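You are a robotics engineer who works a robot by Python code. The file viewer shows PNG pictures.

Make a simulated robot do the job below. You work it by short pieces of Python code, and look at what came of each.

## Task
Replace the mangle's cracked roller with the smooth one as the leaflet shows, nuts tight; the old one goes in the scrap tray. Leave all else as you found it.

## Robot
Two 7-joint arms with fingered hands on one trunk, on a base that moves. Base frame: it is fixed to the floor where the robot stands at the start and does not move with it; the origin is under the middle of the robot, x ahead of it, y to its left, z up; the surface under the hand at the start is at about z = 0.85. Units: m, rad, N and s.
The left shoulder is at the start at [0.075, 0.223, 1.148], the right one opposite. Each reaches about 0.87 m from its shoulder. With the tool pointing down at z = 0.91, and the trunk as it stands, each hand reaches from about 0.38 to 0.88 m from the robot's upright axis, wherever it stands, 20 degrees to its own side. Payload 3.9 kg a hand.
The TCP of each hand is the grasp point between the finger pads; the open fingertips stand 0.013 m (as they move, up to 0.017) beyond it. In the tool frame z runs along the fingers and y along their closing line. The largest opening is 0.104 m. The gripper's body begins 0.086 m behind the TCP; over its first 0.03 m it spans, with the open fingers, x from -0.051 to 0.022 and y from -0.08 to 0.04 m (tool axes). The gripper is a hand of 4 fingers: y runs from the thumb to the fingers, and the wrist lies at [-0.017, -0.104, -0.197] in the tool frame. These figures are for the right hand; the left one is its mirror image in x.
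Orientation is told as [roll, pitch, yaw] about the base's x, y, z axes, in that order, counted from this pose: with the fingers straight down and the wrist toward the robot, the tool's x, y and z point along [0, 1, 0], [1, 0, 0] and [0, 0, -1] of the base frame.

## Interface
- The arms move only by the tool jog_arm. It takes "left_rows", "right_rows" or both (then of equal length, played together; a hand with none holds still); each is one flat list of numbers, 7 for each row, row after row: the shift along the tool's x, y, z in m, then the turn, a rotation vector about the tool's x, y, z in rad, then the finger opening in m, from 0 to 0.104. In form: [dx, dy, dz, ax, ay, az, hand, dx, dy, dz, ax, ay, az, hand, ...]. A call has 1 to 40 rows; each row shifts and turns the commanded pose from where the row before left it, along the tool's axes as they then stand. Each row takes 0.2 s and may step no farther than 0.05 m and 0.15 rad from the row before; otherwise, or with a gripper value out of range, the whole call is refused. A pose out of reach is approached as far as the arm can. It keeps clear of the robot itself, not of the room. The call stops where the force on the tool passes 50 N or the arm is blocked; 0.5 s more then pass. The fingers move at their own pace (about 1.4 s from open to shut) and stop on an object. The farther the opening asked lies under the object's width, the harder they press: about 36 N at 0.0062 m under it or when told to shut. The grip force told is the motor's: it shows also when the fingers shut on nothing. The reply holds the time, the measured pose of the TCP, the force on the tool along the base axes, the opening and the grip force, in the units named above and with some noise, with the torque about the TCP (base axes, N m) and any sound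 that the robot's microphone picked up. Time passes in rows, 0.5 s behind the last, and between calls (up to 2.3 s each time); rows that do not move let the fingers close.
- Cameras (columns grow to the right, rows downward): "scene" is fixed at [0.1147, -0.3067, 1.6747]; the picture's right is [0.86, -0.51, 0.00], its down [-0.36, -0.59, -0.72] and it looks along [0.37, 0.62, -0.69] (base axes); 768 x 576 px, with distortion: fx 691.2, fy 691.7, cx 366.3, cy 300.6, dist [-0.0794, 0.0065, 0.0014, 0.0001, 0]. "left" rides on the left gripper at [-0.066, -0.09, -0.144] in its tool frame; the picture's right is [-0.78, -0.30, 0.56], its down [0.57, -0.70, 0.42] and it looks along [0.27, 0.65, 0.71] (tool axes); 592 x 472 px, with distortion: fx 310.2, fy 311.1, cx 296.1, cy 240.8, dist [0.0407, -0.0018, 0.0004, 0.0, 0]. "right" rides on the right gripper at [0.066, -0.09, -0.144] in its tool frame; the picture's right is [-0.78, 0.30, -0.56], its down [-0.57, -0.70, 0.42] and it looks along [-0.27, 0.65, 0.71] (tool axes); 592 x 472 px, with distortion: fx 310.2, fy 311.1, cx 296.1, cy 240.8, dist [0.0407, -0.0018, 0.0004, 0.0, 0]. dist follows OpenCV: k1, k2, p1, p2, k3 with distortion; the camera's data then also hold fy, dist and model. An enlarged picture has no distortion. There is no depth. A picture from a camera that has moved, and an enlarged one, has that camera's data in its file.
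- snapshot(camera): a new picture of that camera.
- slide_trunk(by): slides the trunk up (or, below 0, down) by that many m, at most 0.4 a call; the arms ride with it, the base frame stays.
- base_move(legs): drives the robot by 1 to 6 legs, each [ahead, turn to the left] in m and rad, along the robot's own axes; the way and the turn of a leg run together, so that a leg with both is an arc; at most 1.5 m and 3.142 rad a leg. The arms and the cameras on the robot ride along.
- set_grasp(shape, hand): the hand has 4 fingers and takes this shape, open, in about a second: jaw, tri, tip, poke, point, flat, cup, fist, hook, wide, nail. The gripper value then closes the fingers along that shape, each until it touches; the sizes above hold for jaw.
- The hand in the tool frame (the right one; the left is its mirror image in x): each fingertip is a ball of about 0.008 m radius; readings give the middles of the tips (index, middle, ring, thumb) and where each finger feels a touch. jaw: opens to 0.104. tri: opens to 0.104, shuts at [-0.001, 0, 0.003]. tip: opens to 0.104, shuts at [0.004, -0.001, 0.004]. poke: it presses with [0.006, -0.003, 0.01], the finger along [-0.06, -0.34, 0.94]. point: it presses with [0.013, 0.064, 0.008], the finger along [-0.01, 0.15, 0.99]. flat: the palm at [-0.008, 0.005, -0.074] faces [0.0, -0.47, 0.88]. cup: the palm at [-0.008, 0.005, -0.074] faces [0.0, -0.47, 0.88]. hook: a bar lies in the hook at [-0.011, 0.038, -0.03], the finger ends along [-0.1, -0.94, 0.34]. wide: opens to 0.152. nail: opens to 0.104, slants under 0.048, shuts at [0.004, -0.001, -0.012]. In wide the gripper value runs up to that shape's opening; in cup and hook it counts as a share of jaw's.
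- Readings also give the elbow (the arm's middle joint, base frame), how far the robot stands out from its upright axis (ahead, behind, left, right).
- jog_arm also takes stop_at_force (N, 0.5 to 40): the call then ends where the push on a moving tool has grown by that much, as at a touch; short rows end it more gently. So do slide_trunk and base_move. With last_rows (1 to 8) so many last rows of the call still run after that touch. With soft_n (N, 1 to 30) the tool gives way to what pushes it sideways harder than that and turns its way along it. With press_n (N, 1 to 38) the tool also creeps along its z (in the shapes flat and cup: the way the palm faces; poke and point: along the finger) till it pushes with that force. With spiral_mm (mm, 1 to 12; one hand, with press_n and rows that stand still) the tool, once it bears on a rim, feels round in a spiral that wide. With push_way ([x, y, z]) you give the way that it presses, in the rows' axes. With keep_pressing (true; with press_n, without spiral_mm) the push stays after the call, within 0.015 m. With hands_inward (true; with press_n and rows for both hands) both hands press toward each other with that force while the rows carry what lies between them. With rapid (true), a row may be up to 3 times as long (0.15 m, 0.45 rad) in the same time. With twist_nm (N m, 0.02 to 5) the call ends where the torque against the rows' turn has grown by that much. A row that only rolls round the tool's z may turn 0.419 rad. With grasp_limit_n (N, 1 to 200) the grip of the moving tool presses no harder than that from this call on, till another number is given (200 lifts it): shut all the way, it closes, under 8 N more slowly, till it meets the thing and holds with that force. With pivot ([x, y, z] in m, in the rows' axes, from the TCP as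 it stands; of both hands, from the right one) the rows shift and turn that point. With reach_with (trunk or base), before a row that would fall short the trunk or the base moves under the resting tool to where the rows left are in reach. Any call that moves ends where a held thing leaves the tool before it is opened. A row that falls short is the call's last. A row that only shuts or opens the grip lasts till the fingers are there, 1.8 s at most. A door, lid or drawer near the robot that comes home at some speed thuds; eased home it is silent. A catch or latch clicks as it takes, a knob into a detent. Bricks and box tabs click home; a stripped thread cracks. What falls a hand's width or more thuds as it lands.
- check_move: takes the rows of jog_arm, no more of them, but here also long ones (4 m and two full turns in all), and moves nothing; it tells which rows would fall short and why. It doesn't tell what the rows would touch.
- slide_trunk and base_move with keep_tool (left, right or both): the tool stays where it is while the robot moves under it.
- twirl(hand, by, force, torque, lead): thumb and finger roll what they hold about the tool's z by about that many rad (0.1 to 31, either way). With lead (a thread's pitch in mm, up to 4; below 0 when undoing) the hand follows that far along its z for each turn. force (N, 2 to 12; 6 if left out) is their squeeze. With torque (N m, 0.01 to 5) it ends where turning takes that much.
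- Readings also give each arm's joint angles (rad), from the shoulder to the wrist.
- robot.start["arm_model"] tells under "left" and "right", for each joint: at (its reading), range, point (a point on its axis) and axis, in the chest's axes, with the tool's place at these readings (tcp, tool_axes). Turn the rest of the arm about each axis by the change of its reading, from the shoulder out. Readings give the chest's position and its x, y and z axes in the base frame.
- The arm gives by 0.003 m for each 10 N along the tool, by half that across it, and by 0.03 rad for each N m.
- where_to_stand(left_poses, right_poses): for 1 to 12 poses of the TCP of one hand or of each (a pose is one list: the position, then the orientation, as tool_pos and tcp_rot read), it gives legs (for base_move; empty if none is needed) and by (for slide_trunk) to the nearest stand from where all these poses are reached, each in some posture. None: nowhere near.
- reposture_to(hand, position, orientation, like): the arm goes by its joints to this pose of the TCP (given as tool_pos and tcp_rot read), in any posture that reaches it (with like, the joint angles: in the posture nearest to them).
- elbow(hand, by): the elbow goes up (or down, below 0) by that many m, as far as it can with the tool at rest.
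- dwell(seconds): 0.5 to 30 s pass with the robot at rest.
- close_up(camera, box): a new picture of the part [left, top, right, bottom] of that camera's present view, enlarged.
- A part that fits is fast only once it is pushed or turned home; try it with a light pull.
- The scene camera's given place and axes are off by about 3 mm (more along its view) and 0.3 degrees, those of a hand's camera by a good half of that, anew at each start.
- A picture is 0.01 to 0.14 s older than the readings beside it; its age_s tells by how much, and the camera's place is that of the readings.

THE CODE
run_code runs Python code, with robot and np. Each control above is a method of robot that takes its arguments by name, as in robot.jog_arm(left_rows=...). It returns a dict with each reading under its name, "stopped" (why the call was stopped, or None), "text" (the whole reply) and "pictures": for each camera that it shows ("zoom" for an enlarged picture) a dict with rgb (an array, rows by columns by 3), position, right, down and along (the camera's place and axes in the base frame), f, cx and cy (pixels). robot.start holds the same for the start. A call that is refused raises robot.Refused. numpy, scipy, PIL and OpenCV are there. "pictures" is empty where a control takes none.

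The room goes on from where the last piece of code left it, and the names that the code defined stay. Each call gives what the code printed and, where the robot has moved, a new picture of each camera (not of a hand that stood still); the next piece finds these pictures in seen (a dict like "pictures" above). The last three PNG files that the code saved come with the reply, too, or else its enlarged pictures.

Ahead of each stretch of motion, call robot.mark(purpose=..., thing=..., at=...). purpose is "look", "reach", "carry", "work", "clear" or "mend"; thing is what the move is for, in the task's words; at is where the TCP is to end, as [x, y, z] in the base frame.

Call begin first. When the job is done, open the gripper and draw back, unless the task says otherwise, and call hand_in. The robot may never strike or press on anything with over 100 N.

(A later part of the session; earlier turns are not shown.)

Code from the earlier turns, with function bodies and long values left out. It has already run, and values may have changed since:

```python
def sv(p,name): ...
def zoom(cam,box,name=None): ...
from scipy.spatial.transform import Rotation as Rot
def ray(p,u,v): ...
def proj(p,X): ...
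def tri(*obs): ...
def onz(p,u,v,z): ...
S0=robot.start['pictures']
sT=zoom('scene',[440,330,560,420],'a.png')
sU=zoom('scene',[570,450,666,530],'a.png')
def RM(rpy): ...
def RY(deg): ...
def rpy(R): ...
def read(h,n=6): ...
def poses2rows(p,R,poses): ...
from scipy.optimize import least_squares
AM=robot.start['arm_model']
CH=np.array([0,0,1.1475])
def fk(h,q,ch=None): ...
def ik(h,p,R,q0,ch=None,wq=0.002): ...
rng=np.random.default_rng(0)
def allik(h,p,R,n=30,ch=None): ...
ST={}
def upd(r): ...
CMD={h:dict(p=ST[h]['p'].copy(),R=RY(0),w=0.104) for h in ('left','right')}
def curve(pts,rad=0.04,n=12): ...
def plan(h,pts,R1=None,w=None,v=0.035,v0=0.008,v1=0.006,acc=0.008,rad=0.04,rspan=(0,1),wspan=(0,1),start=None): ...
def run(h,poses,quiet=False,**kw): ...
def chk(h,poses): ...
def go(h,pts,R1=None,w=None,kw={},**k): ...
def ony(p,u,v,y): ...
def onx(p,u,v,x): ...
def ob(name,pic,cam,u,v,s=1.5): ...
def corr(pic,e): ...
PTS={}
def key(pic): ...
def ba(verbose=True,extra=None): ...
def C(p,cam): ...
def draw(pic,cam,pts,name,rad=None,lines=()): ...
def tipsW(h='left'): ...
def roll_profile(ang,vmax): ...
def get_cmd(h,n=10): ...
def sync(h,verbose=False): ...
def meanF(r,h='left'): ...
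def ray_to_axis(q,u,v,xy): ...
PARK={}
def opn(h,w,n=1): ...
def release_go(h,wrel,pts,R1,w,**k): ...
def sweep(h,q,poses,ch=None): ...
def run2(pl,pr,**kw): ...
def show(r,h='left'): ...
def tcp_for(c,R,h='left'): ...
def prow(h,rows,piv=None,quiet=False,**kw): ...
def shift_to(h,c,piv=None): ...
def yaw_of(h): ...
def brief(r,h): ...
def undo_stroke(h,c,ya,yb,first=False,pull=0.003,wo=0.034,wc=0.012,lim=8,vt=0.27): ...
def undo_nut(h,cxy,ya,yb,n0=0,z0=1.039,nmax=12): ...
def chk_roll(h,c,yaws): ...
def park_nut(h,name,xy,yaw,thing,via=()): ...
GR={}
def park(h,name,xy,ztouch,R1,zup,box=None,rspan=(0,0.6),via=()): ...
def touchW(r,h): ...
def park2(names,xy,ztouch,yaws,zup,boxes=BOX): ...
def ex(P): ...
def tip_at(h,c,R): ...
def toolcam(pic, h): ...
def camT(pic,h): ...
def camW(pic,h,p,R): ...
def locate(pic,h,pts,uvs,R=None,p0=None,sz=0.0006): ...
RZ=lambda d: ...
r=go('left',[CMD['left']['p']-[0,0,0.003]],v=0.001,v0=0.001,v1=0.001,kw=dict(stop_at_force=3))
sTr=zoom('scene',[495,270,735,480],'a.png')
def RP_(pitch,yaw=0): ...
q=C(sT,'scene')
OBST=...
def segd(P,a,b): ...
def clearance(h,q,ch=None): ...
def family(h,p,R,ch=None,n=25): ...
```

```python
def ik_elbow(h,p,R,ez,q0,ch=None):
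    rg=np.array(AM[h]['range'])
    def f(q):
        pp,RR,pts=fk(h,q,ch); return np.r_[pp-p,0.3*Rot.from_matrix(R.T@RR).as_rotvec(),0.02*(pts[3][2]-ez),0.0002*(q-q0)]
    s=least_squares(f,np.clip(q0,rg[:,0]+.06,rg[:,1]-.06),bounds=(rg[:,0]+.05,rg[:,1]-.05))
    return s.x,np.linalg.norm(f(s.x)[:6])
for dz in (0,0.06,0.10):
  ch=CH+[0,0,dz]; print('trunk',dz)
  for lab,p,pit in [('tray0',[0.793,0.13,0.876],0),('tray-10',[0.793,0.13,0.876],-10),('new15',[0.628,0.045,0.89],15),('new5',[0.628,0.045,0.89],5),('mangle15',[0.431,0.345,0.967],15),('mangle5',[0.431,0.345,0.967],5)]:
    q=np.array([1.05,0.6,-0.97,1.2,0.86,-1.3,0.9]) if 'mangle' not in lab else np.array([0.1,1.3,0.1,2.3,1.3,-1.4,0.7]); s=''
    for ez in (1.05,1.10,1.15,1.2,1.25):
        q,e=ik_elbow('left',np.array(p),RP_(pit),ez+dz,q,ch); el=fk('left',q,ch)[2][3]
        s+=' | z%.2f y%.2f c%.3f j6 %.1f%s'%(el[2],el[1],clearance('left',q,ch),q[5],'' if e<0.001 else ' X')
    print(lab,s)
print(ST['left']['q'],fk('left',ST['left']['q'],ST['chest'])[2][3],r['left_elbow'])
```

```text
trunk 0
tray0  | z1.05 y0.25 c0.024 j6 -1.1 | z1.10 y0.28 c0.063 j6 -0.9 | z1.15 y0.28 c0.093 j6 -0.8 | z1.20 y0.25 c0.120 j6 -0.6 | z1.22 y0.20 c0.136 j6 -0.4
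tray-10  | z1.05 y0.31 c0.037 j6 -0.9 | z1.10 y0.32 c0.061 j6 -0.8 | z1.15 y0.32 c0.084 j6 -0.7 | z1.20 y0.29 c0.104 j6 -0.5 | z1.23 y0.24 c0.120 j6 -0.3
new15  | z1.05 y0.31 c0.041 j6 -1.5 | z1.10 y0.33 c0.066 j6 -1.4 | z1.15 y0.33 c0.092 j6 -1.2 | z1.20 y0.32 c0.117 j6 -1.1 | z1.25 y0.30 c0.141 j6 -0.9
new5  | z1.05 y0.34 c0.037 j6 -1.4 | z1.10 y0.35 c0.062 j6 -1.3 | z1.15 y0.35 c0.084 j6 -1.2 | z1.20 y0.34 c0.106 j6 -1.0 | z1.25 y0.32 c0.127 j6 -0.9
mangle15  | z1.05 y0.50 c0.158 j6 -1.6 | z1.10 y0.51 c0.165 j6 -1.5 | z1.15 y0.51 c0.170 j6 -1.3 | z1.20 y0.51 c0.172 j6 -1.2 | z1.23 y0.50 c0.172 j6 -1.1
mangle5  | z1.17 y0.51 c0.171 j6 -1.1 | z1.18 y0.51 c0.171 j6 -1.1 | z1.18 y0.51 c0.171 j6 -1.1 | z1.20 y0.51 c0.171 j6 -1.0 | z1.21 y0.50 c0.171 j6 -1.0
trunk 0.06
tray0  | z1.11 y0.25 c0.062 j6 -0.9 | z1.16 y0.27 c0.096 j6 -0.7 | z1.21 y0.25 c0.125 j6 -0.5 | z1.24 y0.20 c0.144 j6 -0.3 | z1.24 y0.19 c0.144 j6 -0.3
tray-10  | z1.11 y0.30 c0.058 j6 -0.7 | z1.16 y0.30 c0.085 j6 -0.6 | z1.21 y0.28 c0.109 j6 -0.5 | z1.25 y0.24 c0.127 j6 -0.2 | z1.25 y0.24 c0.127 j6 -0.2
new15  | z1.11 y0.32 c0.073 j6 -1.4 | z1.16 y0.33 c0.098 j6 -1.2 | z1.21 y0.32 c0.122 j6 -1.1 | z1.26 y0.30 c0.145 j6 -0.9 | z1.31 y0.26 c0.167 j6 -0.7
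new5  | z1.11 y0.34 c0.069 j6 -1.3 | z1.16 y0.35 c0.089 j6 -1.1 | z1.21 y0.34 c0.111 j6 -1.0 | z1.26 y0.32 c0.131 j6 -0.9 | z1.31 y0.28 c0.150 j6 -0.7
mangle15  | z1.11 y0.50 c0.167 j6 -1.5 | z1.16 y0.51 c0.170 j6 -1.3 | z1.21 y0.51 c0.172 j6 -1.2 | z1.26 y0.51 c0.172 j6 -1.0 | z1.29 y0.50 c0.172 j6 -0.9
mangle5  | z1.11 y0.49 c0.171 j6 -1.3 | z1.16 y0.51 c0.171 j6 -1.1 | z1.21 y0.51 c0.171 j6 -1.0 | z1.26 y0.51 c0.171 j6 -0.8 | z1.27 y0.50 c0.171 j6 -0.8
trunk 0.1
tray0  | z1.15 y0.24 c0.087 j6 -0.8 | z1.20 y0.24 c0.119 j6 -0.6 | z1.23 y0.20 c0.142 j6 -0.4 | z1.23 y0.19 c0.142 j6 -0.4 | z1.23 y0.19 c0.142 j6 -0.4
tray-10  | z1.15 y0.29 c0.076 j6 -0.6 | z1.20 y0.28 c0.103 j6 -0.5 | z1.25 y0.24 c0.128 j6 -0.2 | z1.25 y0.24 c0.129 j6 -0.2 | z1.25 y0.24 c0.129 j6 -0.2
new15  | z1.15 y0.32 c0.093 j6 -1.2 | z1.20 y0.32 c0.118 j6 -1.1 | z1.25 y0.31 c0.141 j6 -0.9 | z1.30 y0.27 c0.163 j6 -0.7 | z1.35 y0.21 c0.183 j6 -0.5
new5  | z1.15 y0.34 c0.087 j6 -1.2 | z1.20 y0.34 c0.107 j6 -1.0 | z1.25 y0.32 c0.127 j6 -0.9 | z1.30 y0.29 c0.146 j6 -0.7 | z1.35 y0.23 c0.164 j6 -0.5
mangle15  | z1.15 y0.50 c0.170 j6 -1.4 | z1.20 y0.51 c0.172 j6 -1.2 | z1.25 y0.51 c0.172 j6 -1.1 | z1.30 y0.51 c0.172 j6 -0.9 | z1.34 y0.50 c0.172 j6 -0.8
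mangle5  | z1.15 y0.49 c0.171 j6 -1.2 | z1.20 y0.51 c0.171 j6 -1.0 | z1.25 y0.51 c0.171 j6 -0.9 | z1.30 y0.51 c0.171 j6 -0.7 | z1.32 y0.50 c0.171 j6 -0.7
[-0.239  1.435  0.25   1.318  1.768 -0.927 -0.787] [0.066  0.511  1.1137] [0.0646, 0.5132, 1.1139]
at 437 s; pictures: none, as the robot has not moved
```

```python
print('leaflet corner',onz(C(S0['scene'],'scene'),467,288,0.85))
robot.mark(purpose='clear',thing='the two black caps',at=[0.465,0.70,0.98])
r=run2(opn('left',0.022,2),opn('right',0.022,2))
pcL=zoom('left',[255,225,405,385],'a.png'); pcR=zoom('right',[187,225,337,385],'b.png')
PARK['capL']['pic1']=pcL; PARK['capR']['pic1']=pcR
r=upd(robot.slide_trunk(by=0.09)); print(r['text'])
for h in ('left','right'): sync(h,True)
sP=zoom('scene',[200,195,310,295],'c.png')
```

```text
leaflet corner [0.7242 0.3662 0.85  ]
left t 439.0 stop None | p [0.4658 0.6999 0.8907] rpy [  9.8  -1.7 -15.3] w 0.0205 g 0.0 F [-0.4  0.1  0.5] T [-0.03  0.   -0.02]
    left_mean force: [0.34, -0.04, 1.16] | left joints allow a turn about the tool's z of: [0.698, -0.349]
    meas-cmd mm [0.4 0.4 0.4]
right t 439.0 stop None | p [ 0.4747 -0.0428  0.8892] rpy [-9.9 -2.  79.4] w 0.0224 g 0.1 F [ 0.4 -0.1 -1.1] T [0.   0.01 0.02]
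    right_mean force: [0.1, -0.1, 0.04] | right joints allow a turn about the tool's z of: [2.443, -3.316]
    meas-cmd mm [-0.6  1.8  0. ]
time: 440.7
left_tool_pos: [0.4662, 0.7004, 0.9788]
left_tcp_rot: [0.171, -0.03, -0.267]
left_wrist_force: [0.2, 0.7, 1.1]
left_wrist_torque: [-0.02, 0.02, -0.02]
left_gripper_width: 0.0208
left_grasp_force: 0.1
left_shape: tip
left_fingertips: [[-0.0074, 0.018, 0.004], [0.0107, -0.0031, -0.0462], [0.0305, -0.0076, -0.054], [0.0004, -0.0195, 0.0027]]
left_joint angles: [-0.237, 1.435, 0.246, 1.314, 1.772, -0.927, -0.791]
left_elbow: [0.0644, 0.5099, 1.2016]
right_tool_pos: [0.4753, -0.044, 0.9787]
right_tcp_rot: [-0.172, -0.035, 1.385]
right_wrist_force: [0.5, 0.9, -0.2]
right_wrist_torque: [0.03, 0.01, 0.02]
right_gripper_width: 0.0224
right_grasp_force: 0.0
right_shape: tip
right_fingertips: [[0.0083, 0.0177, 0.0042], [-0.0114, -0.0034, -0.047], [-0.0298, -0.0066, -0.054], [0.0003, -0.0197, 0.0031]]
right_joint angles: [1.463, 1.272, -1.695, 2.309, 1.225, -0.48, 0.058]
right_elbow: [0.2767, -0.4363, 1.2968]
trunk travel left (down, up): [-0.69, 0.25]
robot x, y, heading: [-0.0007, 0.0009, -0.003]
stands out: [0.518, 0.235, 0.76, 0.511]
chest position: [-0.0009, 0.0012, 1.2356]
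chest axes: [[1.0, 0.0, -0.0004], [0.0, 1.0, -0.0003], [0.0004, 0.0003, 1.0]]
cmd [0.4655 0.6995 0.9803] [  9.86  -1.85 -15.29] rms 0.00026
cmd [ 0.475  -0.044   0.9791] [-9.83 -2.03 79.32] rms 0.00028
at 441 s; pictures: scene, right, left, a.png, b.png, c.png
```

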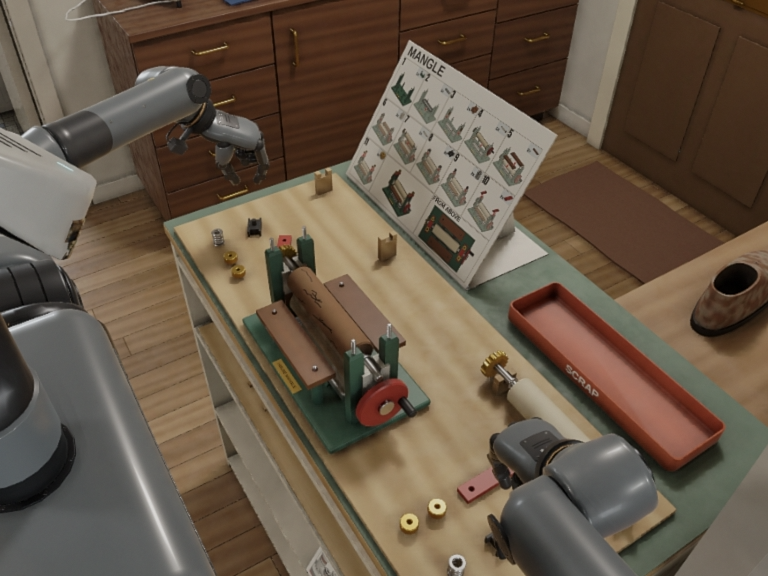

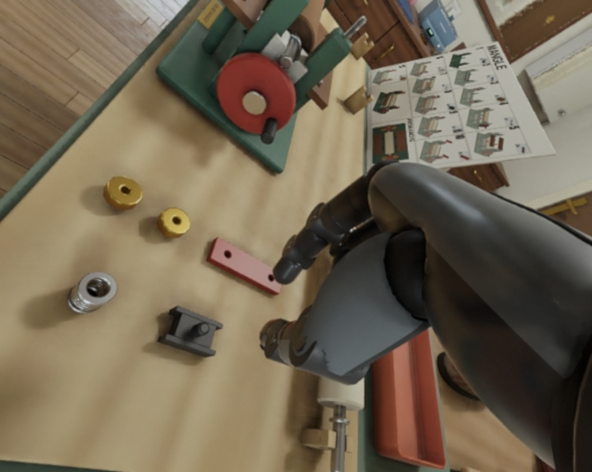

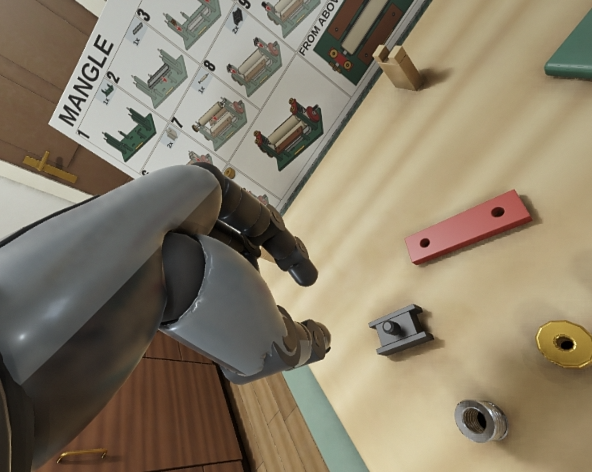

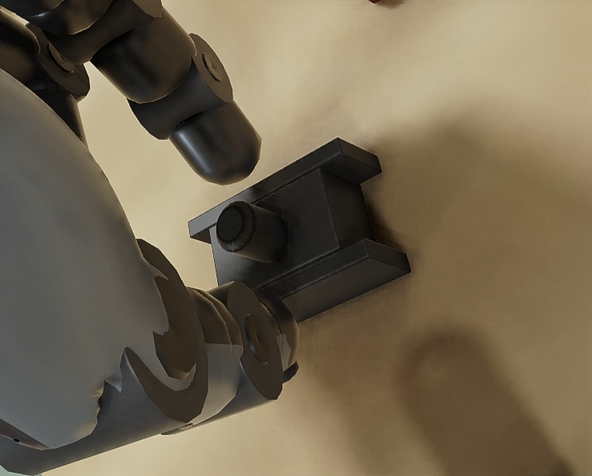

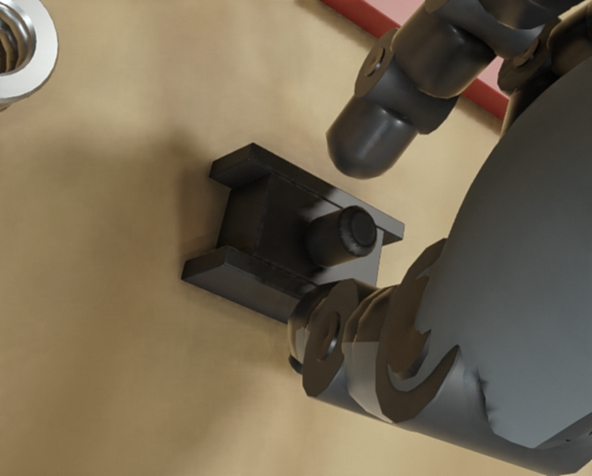

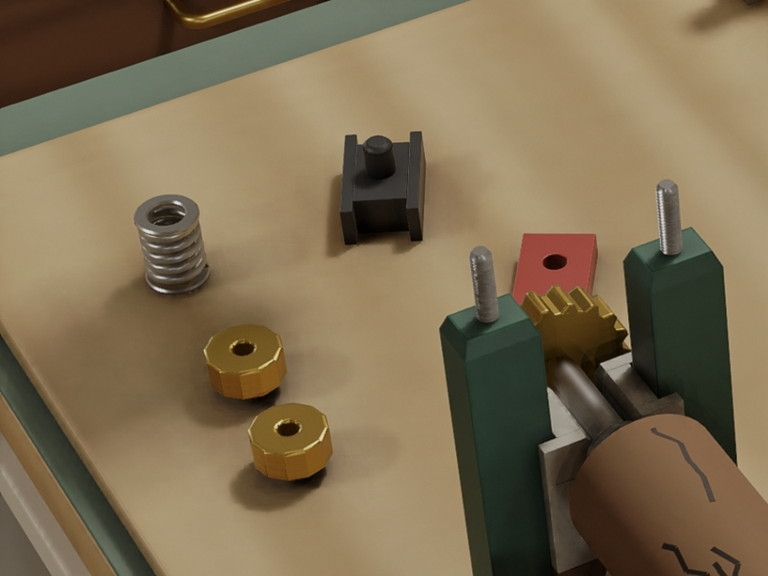

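```python
HV={}
HV['L']=dict(p=CMD['left']['p'].copy(),R=CMD['left']['R'].copy(),cap=zoom('left',[355,290,445,370]),bar=zoom('left',[395,175,545,280]),sp=zoom('left',[440,385,520,455]))
robot.mark(purpose='reach',thing='cracked roller',at=[0.431,0.354,0.969])
r=upd(robot.set_grasp(shape='jaw',hand='left')); sync('left'); CMD['left']['w']=0.104
RR=RP_(10); p0=CMD['left']['p']
GY=0.354
ps=plan('left',[[0.46,0.66,1.10],[0.4312,GY,1.10],[0.4312,GY,1.02]],RR,0.066,v0=0.006,v1=0.006,rad=[0.06,0.04],rspan=(0,0.7),wspan=(0.3,0.8))
if chk('left',ps): r=run('left',ps); print(r['left_elbow'],ST['left']['q'],ST['left']['tips'])
```

```text
17 rows: every row is in reach
left fingertips at the last pose, as now bent (base frame): [[0.487, 0.342, 1.007], [0.484, 0.365, 1.006], [0.48, 0.388, 1.009], [0.372, 0.354, 1.028]]
left t 445.5 stop None | p [0.4302 0.3544 1.0189] rpy [ 0.1 10.3 -0.1] w 0.068 g 0.0 F [ 0.1  0.1 -0.9] T [-0.01 -0.02  0.02]
    left joints allow a turn about the tool's z of: [1.047, -2.269]
    meas-cmd mm [-1.   0.4 -1.1]
[0.0409, 0.5074, 1.2797] [-0.754  1.653  0.574  2.395  1.225 -1.018  0.787] [[-0.011   0.0405  0.0039]
 [ 0.0117  0.0416  0.0045]
 [ 0.0328  0.041  -0.0008]
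 [ 0.0002 -0.0411  0.0027]]
at 446 s; pictures: scene, left, 582_zoom.png, 583_zoom.png, 584_zoom.png
```

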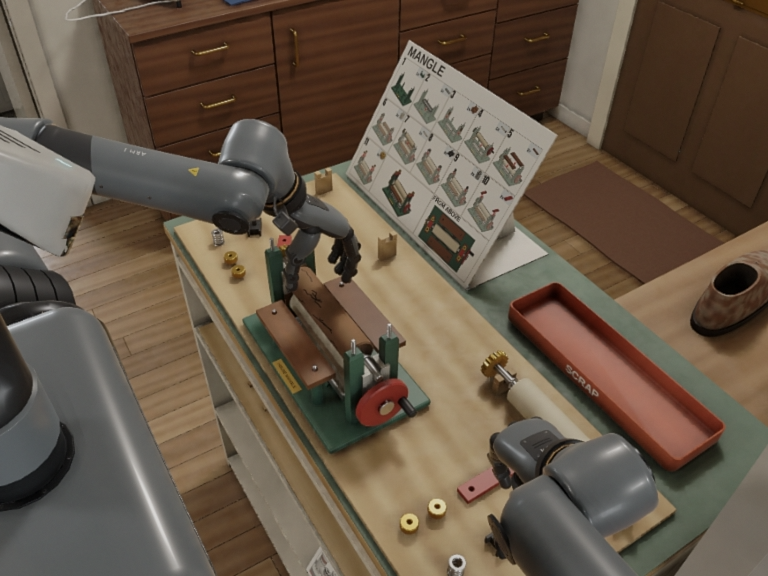

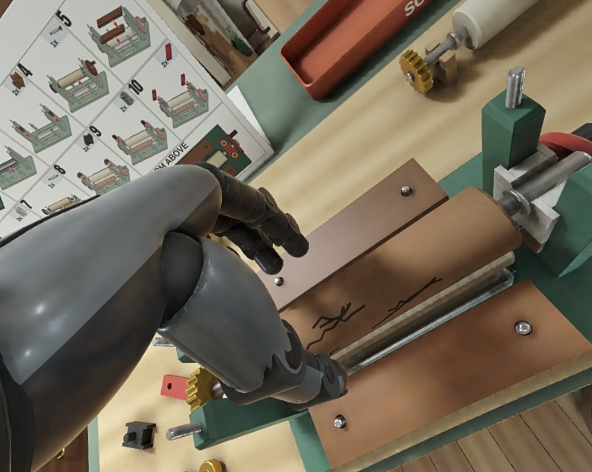

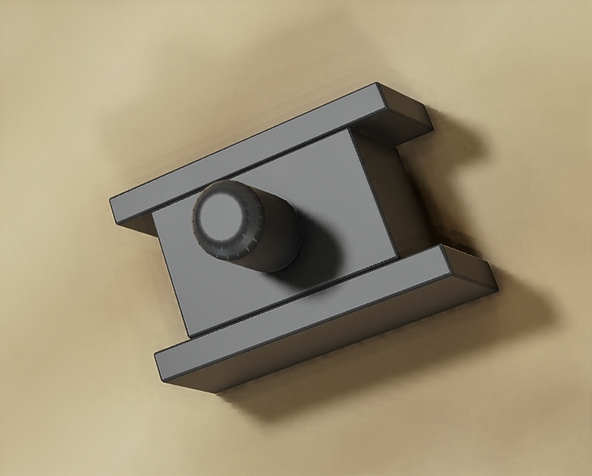

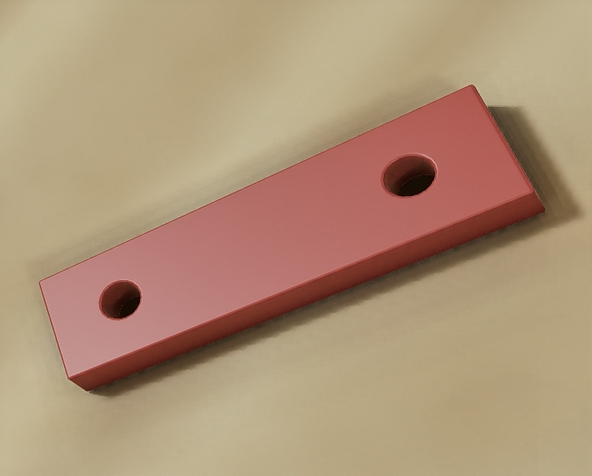

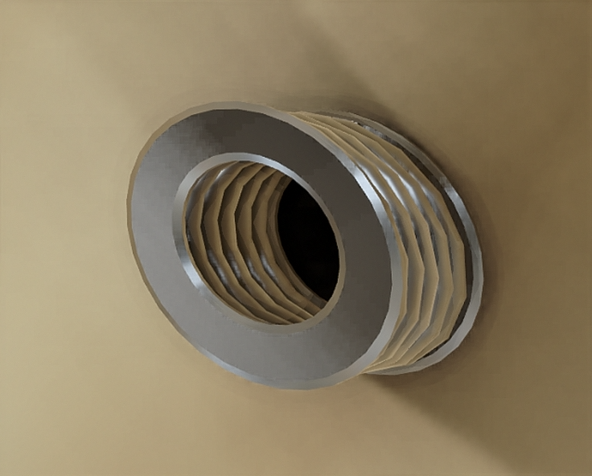

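```python
lB0=zoom('left',[472,130,592,250],'a.png'); lNew=zoom('left',[390,0,530,110],'b.png'); HV['old']=dict(p=CMD['left']['p'].copy(),R=CMD['left']['R'].copy(),pic=lB0,new=lNew)
r=go('left',[[0.4316,GY,0.9695]],None,0.058,v=0.008,v0=0.005,v1=0.004,wspan=(0,0.3),kw=dict(stop_at_force=4)); print(ST['left']['p']+ST['left']['tips']@ST['left']['R'].T)
zoom('scene',[270,240,400,370],'c.png')
```

```text
left t 448.1 stop None | p [0.4309 0.3536 0.9691] rpy [ 0.1 10.3 -0.2] w 0.0576 g 0.0 F [-0.8 -0.2 -0.3] T [0.01 0.03 0.02]
    left joints allow a turn about the tool's z of: [0.698, -1.92]
    meas-cmd mm [-0.7 -0.4 -0.4]
[[0.4666 0.3432 0.9581]
 [0.4666 0.365  0.9583]
 [0.4676 0.3861 0.9624]
 [0.3926 0.3537 0.9739]]
at 448 s; pictures: scene, left, a.png, b.png, c.png
```

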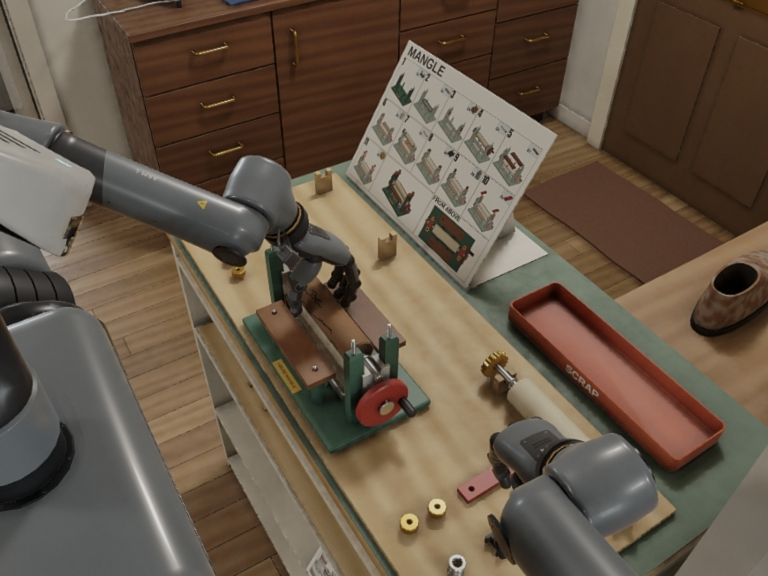

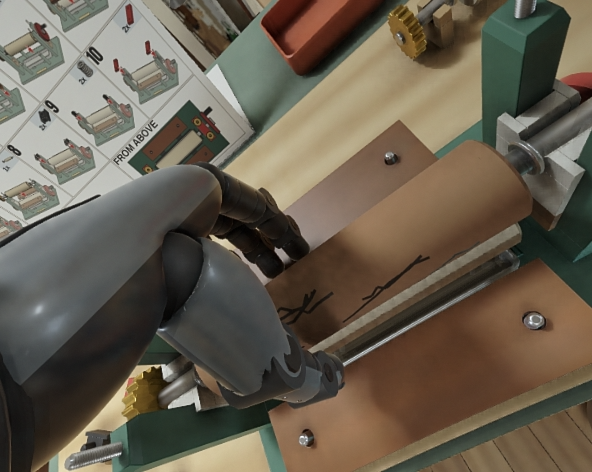

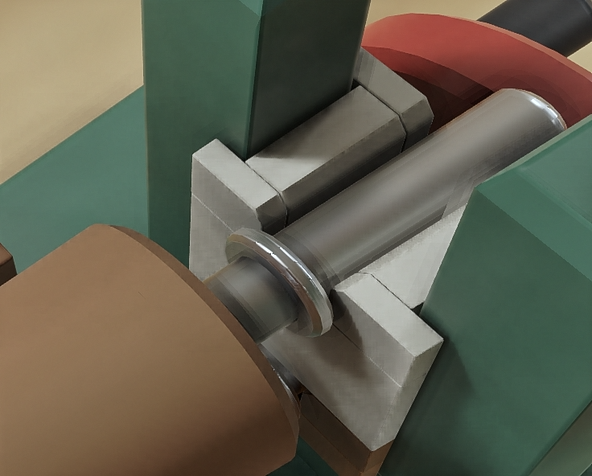

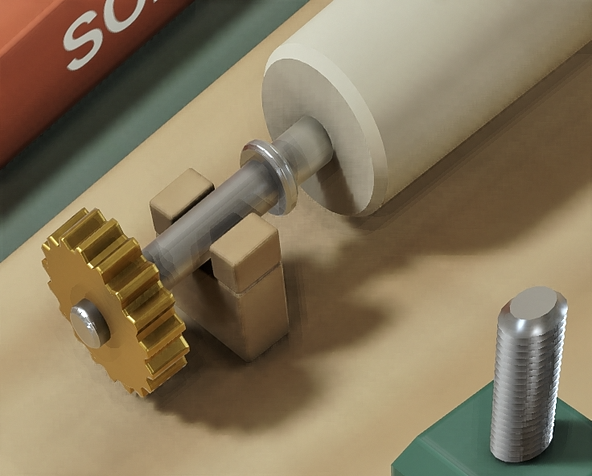

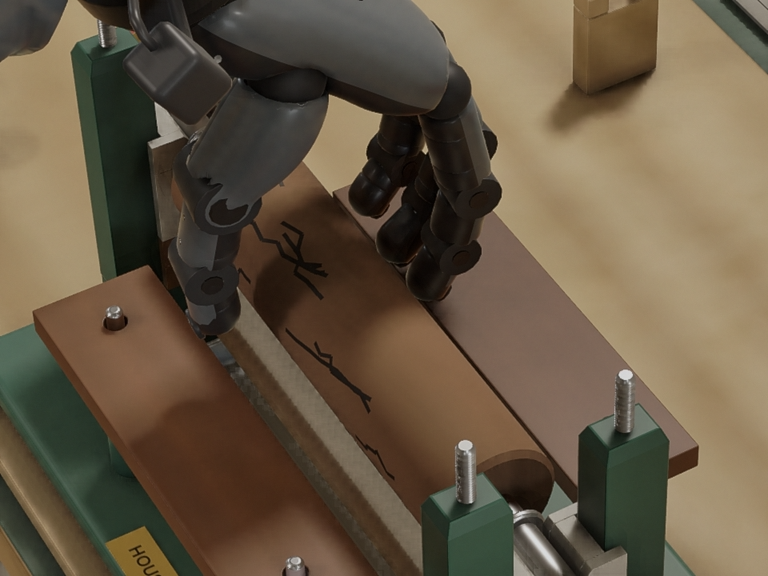

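```python
T=CMD['left']['p']+[0.0006,0,0]
r=run('left',[(T,RR,0.05)]+[(T,RR,0.03)]*3,grasp_limit_n=28); print(touchW(r,'left'))
RB=[472,90,592,230]; GB=[100,345,240,455]
GR['old']=dict(p=ST['left']['p'].copy(),cmd=CMD['left']['p'].copy(),R=CMD['left']['R'].copy(),pic=zoom('left',RB,'a.png'),gear=zoom('left',GB,'b.png'),sR=zoom('scene',[340,330,410,400]))
assert len(touchW(r,'left'))>=3
robot.mark(purpose='carry',thing='cracked roller',at=[0.793,0.122,0.879])
r=go('left',[T+[0,0,0.03]],v=0.005,v0=0.002,v1=0.005,kw=dict(stop_at_force=14))
lo1=zoom('left',RB,'c.png')
```

```text
left t 449.5 stop None | p [0.4319 0.3538 0.9678] rpy [ 0.1 10.3 -0.1] w 0.0364 g 27.8 F [-1.7 -1.3  0.3] T [-0.01  0.01  0.01]
    left_mean force: [-2.42, -0.34, -0.01] | left_touch: [[-0.0084, 0.0232, 0.0029], [0.0112, 0.0231, 0.0031], [0.0319, 0.0234, 0.0012], [0.0004, -0.0211, 0.0021]] | left joints allow a turn about the tool's z of: [1.571, -1.92]
    meas-cmd mm [-0.3 -0.2 -1.7]
[[0.4542 0.3454 0.9608]
 [0.4541 0.365  0.9606]
 [0.4548 0.3857 0.9625]
 [0.4108 0.3542 0.9695]]
left t 451.3 stop None | p [0.4325 0.3551 0.9992] rpy [ 0.2 10.3 -0.1] w 0.0354 g 28.6 F [-0.3  0.2 -4.6] T [0.07 0.   0.02]
    left_touch: [[-0.0088, 0.0235, 0.0034], [0.011, 0.0223, 0.0033], [0.0327, 0.0222, 0.0011], [0.0003, -0.0195, 0.002]] | left joints allow a turn about the tool's z of: [0.873, -2.094]
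    meas-cmd mm [ 0.3  1.1 -0.3]
at 451 s; pictures: scene, left, a.png, b.png, c.png
```

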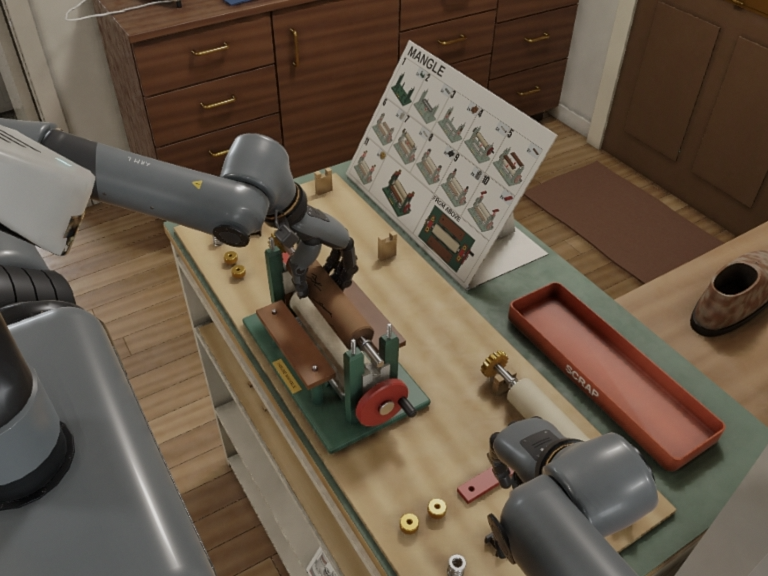

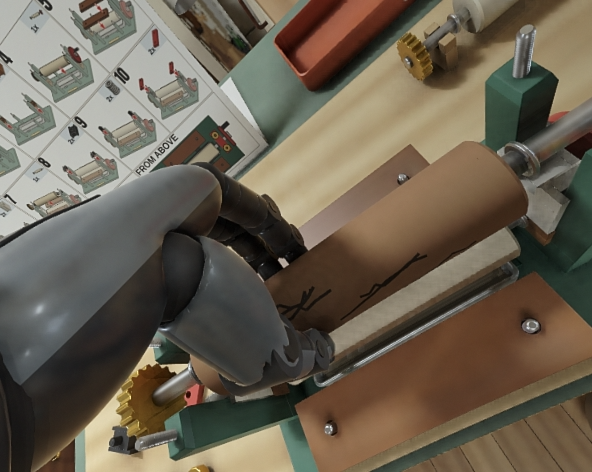

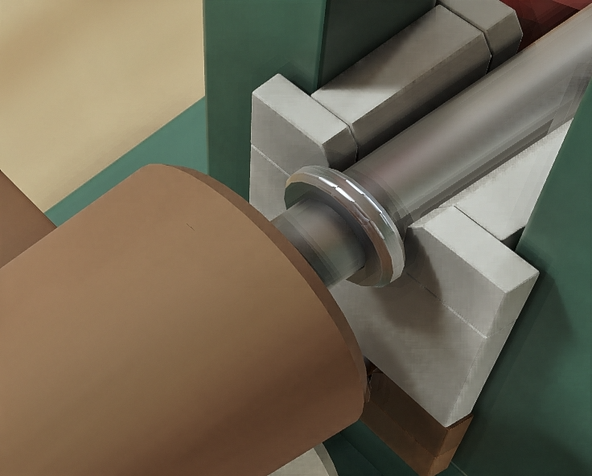

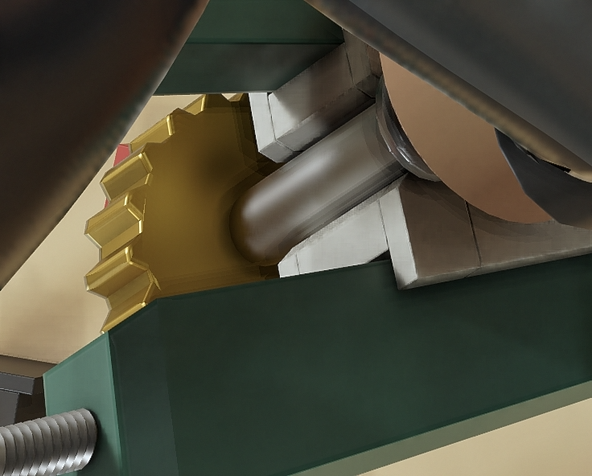

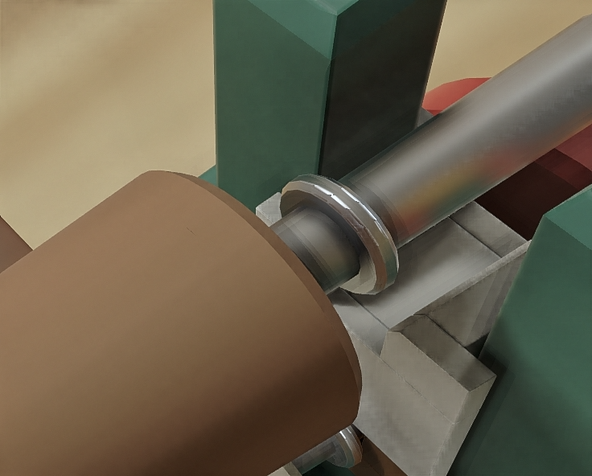

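```python
p0=CMD['left']['p']
ps=plan('left',[[p0[0],p0[1],1.095],[0.60,0.26,1.095],[0.70,0.14,1.06],[0.7925,0.122,1.02],[0.7925,0.122,0.955]],RP_(-3),v=0.03,acc=0.005,v0=0.005,v1=0.005,rad=[0.022,0.06,0.05,0.035],rspan=(0.3,0.9))
if chk('left',ps):
    r=run('left',ps); print(r['left_elbow'],ST['left']['q'],ST['chest'],clearance('left',ST['left']['q'],ST['chest']))
sTr2=zoom('scene',[495,230,735,480],'a.png')
```

```text
24 rows: every row is in reach
left fingertips at the last pose, as now bent (base frame): [[0.819, 0.113, 0.952], [0.82, 0.133, 0.952], [0.819, 0.154, 0.956], [0.765, 0.122, 0.95]]
left t 457.9 stop None | p [0.7911 0.122  0.9538] rpy [-0.1 -3.   0.2] w 0.0351 g 27.8 F [ 0.1 -0.5 -4.4] T [ 0.09  0.   -0.03]
    left_touch: [[-0.0104, 0.0245, 0.0028], [0.0109, 0.0231, 0.0024], [0.0323, 0.0219, 0.0006], [-0.001, -0.02, 0.0019]] | left joints allow a turn about the tool's z of: [0.698, -0.873]
    meas-cmd mm [-1.4  0.  -1.2]
[0.3574, 0.2817, 1.1438] [ 1.101  0.471 -0.963  0.997  0.66  -0.99   0.803] [0.0013 0.0002 1.2383] 0.11136936620192157
at 458 s; pictures: scene, left, a.png
```

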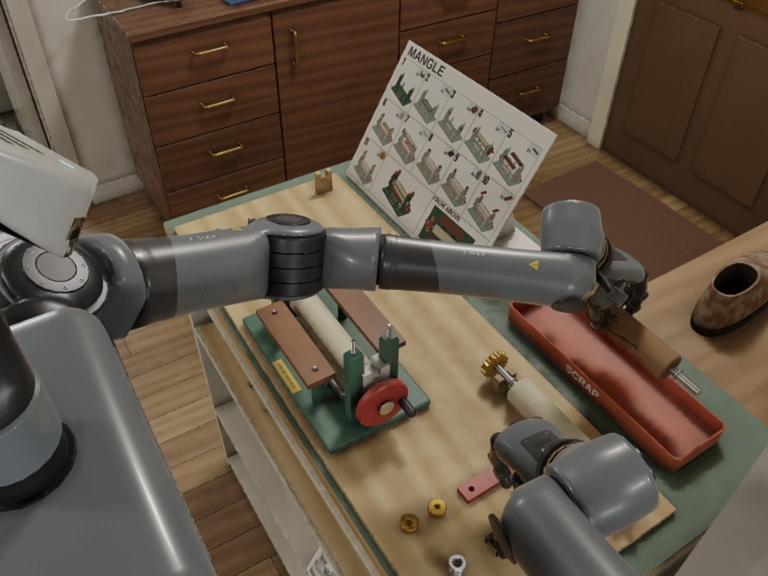

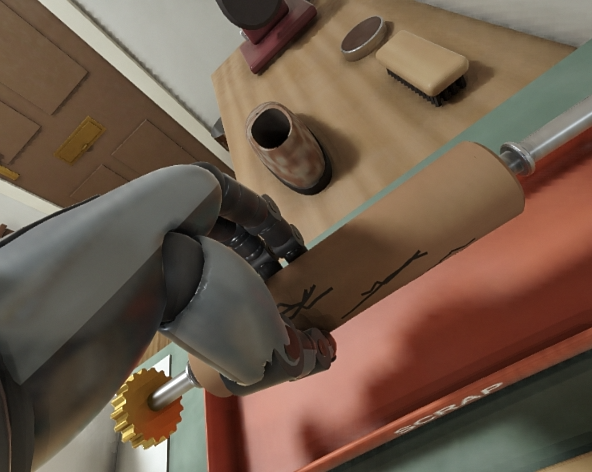

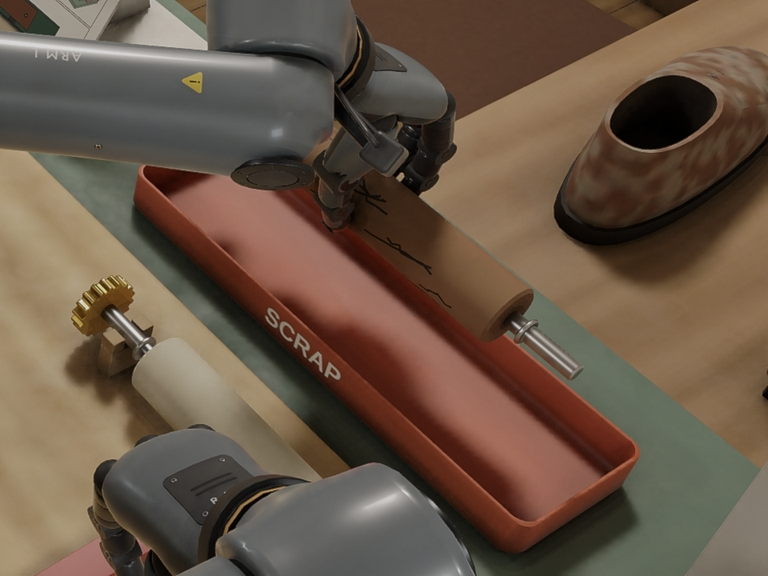

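```python
lo2=zoom('left',RB,'a.png'); lg2=zoom('left',GB,'b.png')
def collar(pic,u,v,xt): return onx(camT(pic,'left'),u,v,xt)
print(collar(GR['old']['pic'],344,227,-0.128),collar(lo1,339,234,-0.128))
q=C(seen['left'],'left'); print('rim',[onz(q,*uv,0.88) for uv in [(300,470),(590,332),(207,440),(590,137),(530,172)]])
```

```text
[-0.128  -0.0001 -0.0017] [-0.128   0.0009  0.0007]
rim [array([0.7351, 0.1959, 0.88  ]), array([0.7353, 0.011 , 0.88  ]), array([0.7828, 0.2788, 0.88  ]), array([ 0.8289, -0.0705,  0.88  ]), array([ 0.8306, -0.0351,  0.88  ])]
at 458 s; pictures: a.png, b.png
```

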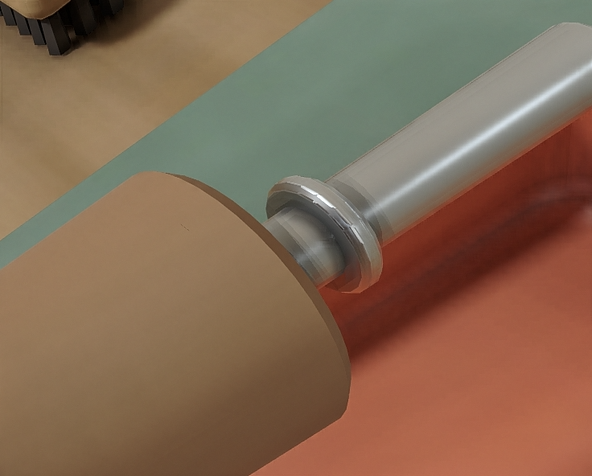

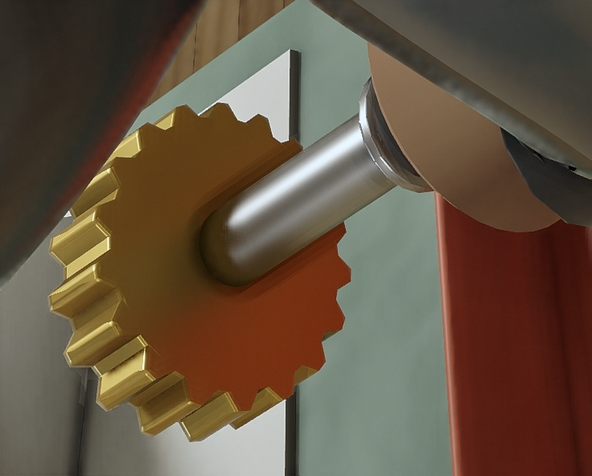

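```python
r=upd(robot.elbow(hand='left',by=0.045)); print(r['left_elbow'],r['stopped']); sync('left',True)
r=go('left',[[0.7915,0.122,0.895]],RP_(-3),v=0.015,v0=0.005,v1=0.005); print(r['left_elbow'],clearance('left',ST['left']['q'],ST['chest']))
assert clearance('left',ST['left']['q'],ST['chest'])>0.07
r=go('left',[[0.7915,0.122,0.870]],v=0.003,v0=0.003,v1=0.003,kw=dict(stop_at_force=4)); sync('left',True); print(r['left_elbow'])
sTr2=zoom('scene',[495,250,735,480],'a.png')
```

```text
[0.3641, 0.2916, 1.1943] None
cmd [0.7911 0.1218 0.9547] [ 0.   -2.97 -0.04] rms 0.00029
left t 460.6 stop None | p [0.7912 0.1207 0.896 ] rpy [ 0.  -2.9  0.1] w 0.0348 g 28.0 F [-0.1  0.3 -5.3] T [ 0.11 -0.01  0.  ]
    left_touch: [[-0.0086, 0.0227, 0.0026], [0.011, 0.0229, 0.0025], [0.0319, 0.0237, 0.0007], [-0.0003, -0.02, 0.0016]] | left joints allow a turn about the tool's z of: [0.349, -0.698]
    meas-cmd mm [-0.3 -1.3  1. ]
[0.3615, 0.2737, 1.1614] 0.10071833713384662
left t 462.6 stop stopped in row 8 (left hand): the force on the tool changed by as much as was asked; the commanded pose now lies on the row's line, as far along as the tool got | p [0.7919 0.1222 0.8804] rpy [-0.1 -3.   0.1] w 0.0348 g 27.8 F [ 0.5  0.5 -3.3] T [0.03 0.03 0.  ]
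    left_touch: [[-0.0091, 0.0228, 0.0032], [0.0107, 0.023, 0.0036], [0.0322, 0.0234, 0.001], [0.0006, -0.0198, 0.0019]] | left joints allow a turn about the tool's z of: [0.349, -0.524]
    meas-cmd mm [0. 0. 0.]
cmd [0.7918 0.1219 0.8804] [ 0.   -2.98  0.01] rms 0.00025
[0.3582, 0.2629, 1.1567]
at 463 s; pictures: scene, left, a.png
```

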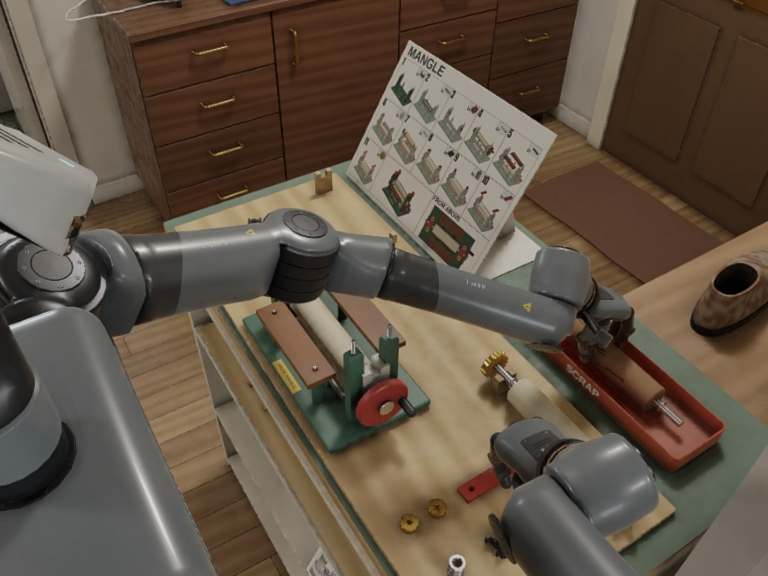

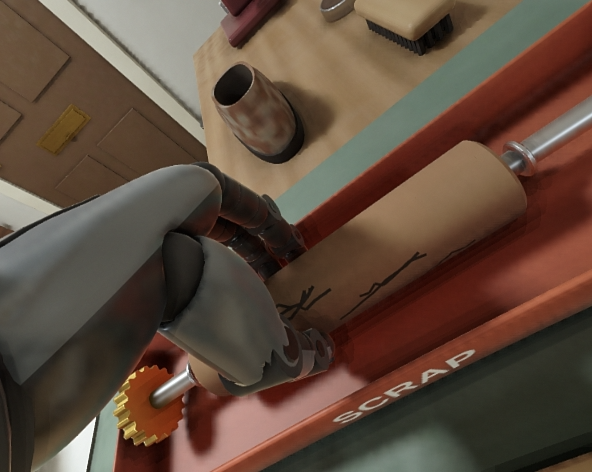

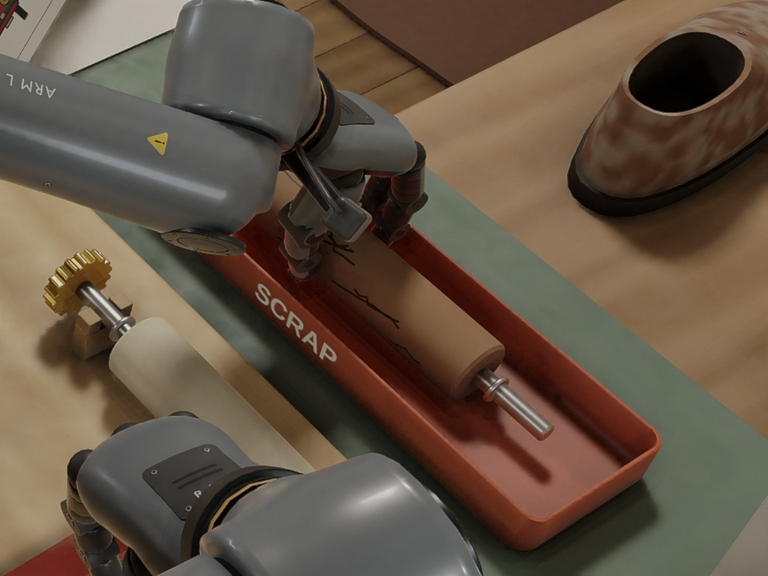

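```python
r=go('left',[CMD['left']['p']-[0,0,0.003]],v=0.0015,v0=0.0015,v1=0.0015)
HV['R']=dict(p=CMD['right']['p'].copy(),R=CMD['right']['R'].copy(),cap=zoom('right',[145,295,235,370]),bar=zoom('right',[195,225,295,305]),nuts=zoom('right',[90,160,210,255]))
NEW=np.array([0.6285,0.0325,0.889])
robot.mark(purpose='reach',thing='smooth roller',at=[0.629,0.033,0.892])
p0=CMD['left']['p']; st=dict(CMD['left']); st['w']=0.058
pl=opn('left',0.058,2)+plan('left',[[p0[0],p0[1],0.985],[NEW[0]+0.001,NEW[1],0.985],[NEW[0]+0.001,NEW[1],0.945]],RR,0.064,start=st,v=0.03,v0=0.005,v1=0.006,rad=[0.05,0.03],rspan=(0.3,0.9),wspan=(0.3,0.5))
pr=plan('right',[[0.4753,-0.0446,0.908]],v=0.012)
r=run2(pl,pr); print(r['left_elbow'],clearance('left',ST['left']['q'],ST['chest']))
lN1=zoom('left',[432,110,592,270],'a.png'); lN2=zoom('left',[100,345,240,455],'b.png'); zoom('scene',[495,250,735,480],'c.png')
```

```text
left t 463.8 stop None | p [0.7926 0.1211 0.8771] rpy [-0.2 -3.   0.1] w 0.0348 g 27.7 F [-2.8  0.2 -2.9] T [-0.04 -0.03  0.03]
    left_touch: [[-0.0095, 0.0239, 0.0023], [0.0108, 0.0233, 0.0038], [0.0313, 0.0228, 0.0014], [-0.0005, -0.0211, 0.0015]] | left joints allow a turn about the tool's z of: [0.349, -0.524]
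    meas-cmd mm [ 0.8 -0.8 -0.3]
left t 467.6 stop None | p [0.6298 0.0313 0.9453] rpy [ 0.1 10.   0.1] w 0.0636 g 0.0 F [ 0.1 -1.2  0. ] T [-0.03  0.01  0.01]
    left joints allow a turn about the tool's z of: [1.745, -1.571]
    meas-cmd mm [ 0.3 -1.2  0.3]
right t 467.6 stop None | p [ 0.4763 -0.0443  0.9077] rpy [-9.9 -2.  79.4] w 0.0224 g 0.1 F [-1.  -0.1  0.3] T [-0.02  0.01  0.03]
    right joints allow a turn about the tool's z of: [2.094, -0.175]
    meas-cmd mm [ 1.   0.3 -0.3]
[0.3466, 0.3292, 1.1818] 0.13360139289368606
at 468 s; pictures: scene, right, left, a.png, b.png, c.png
```

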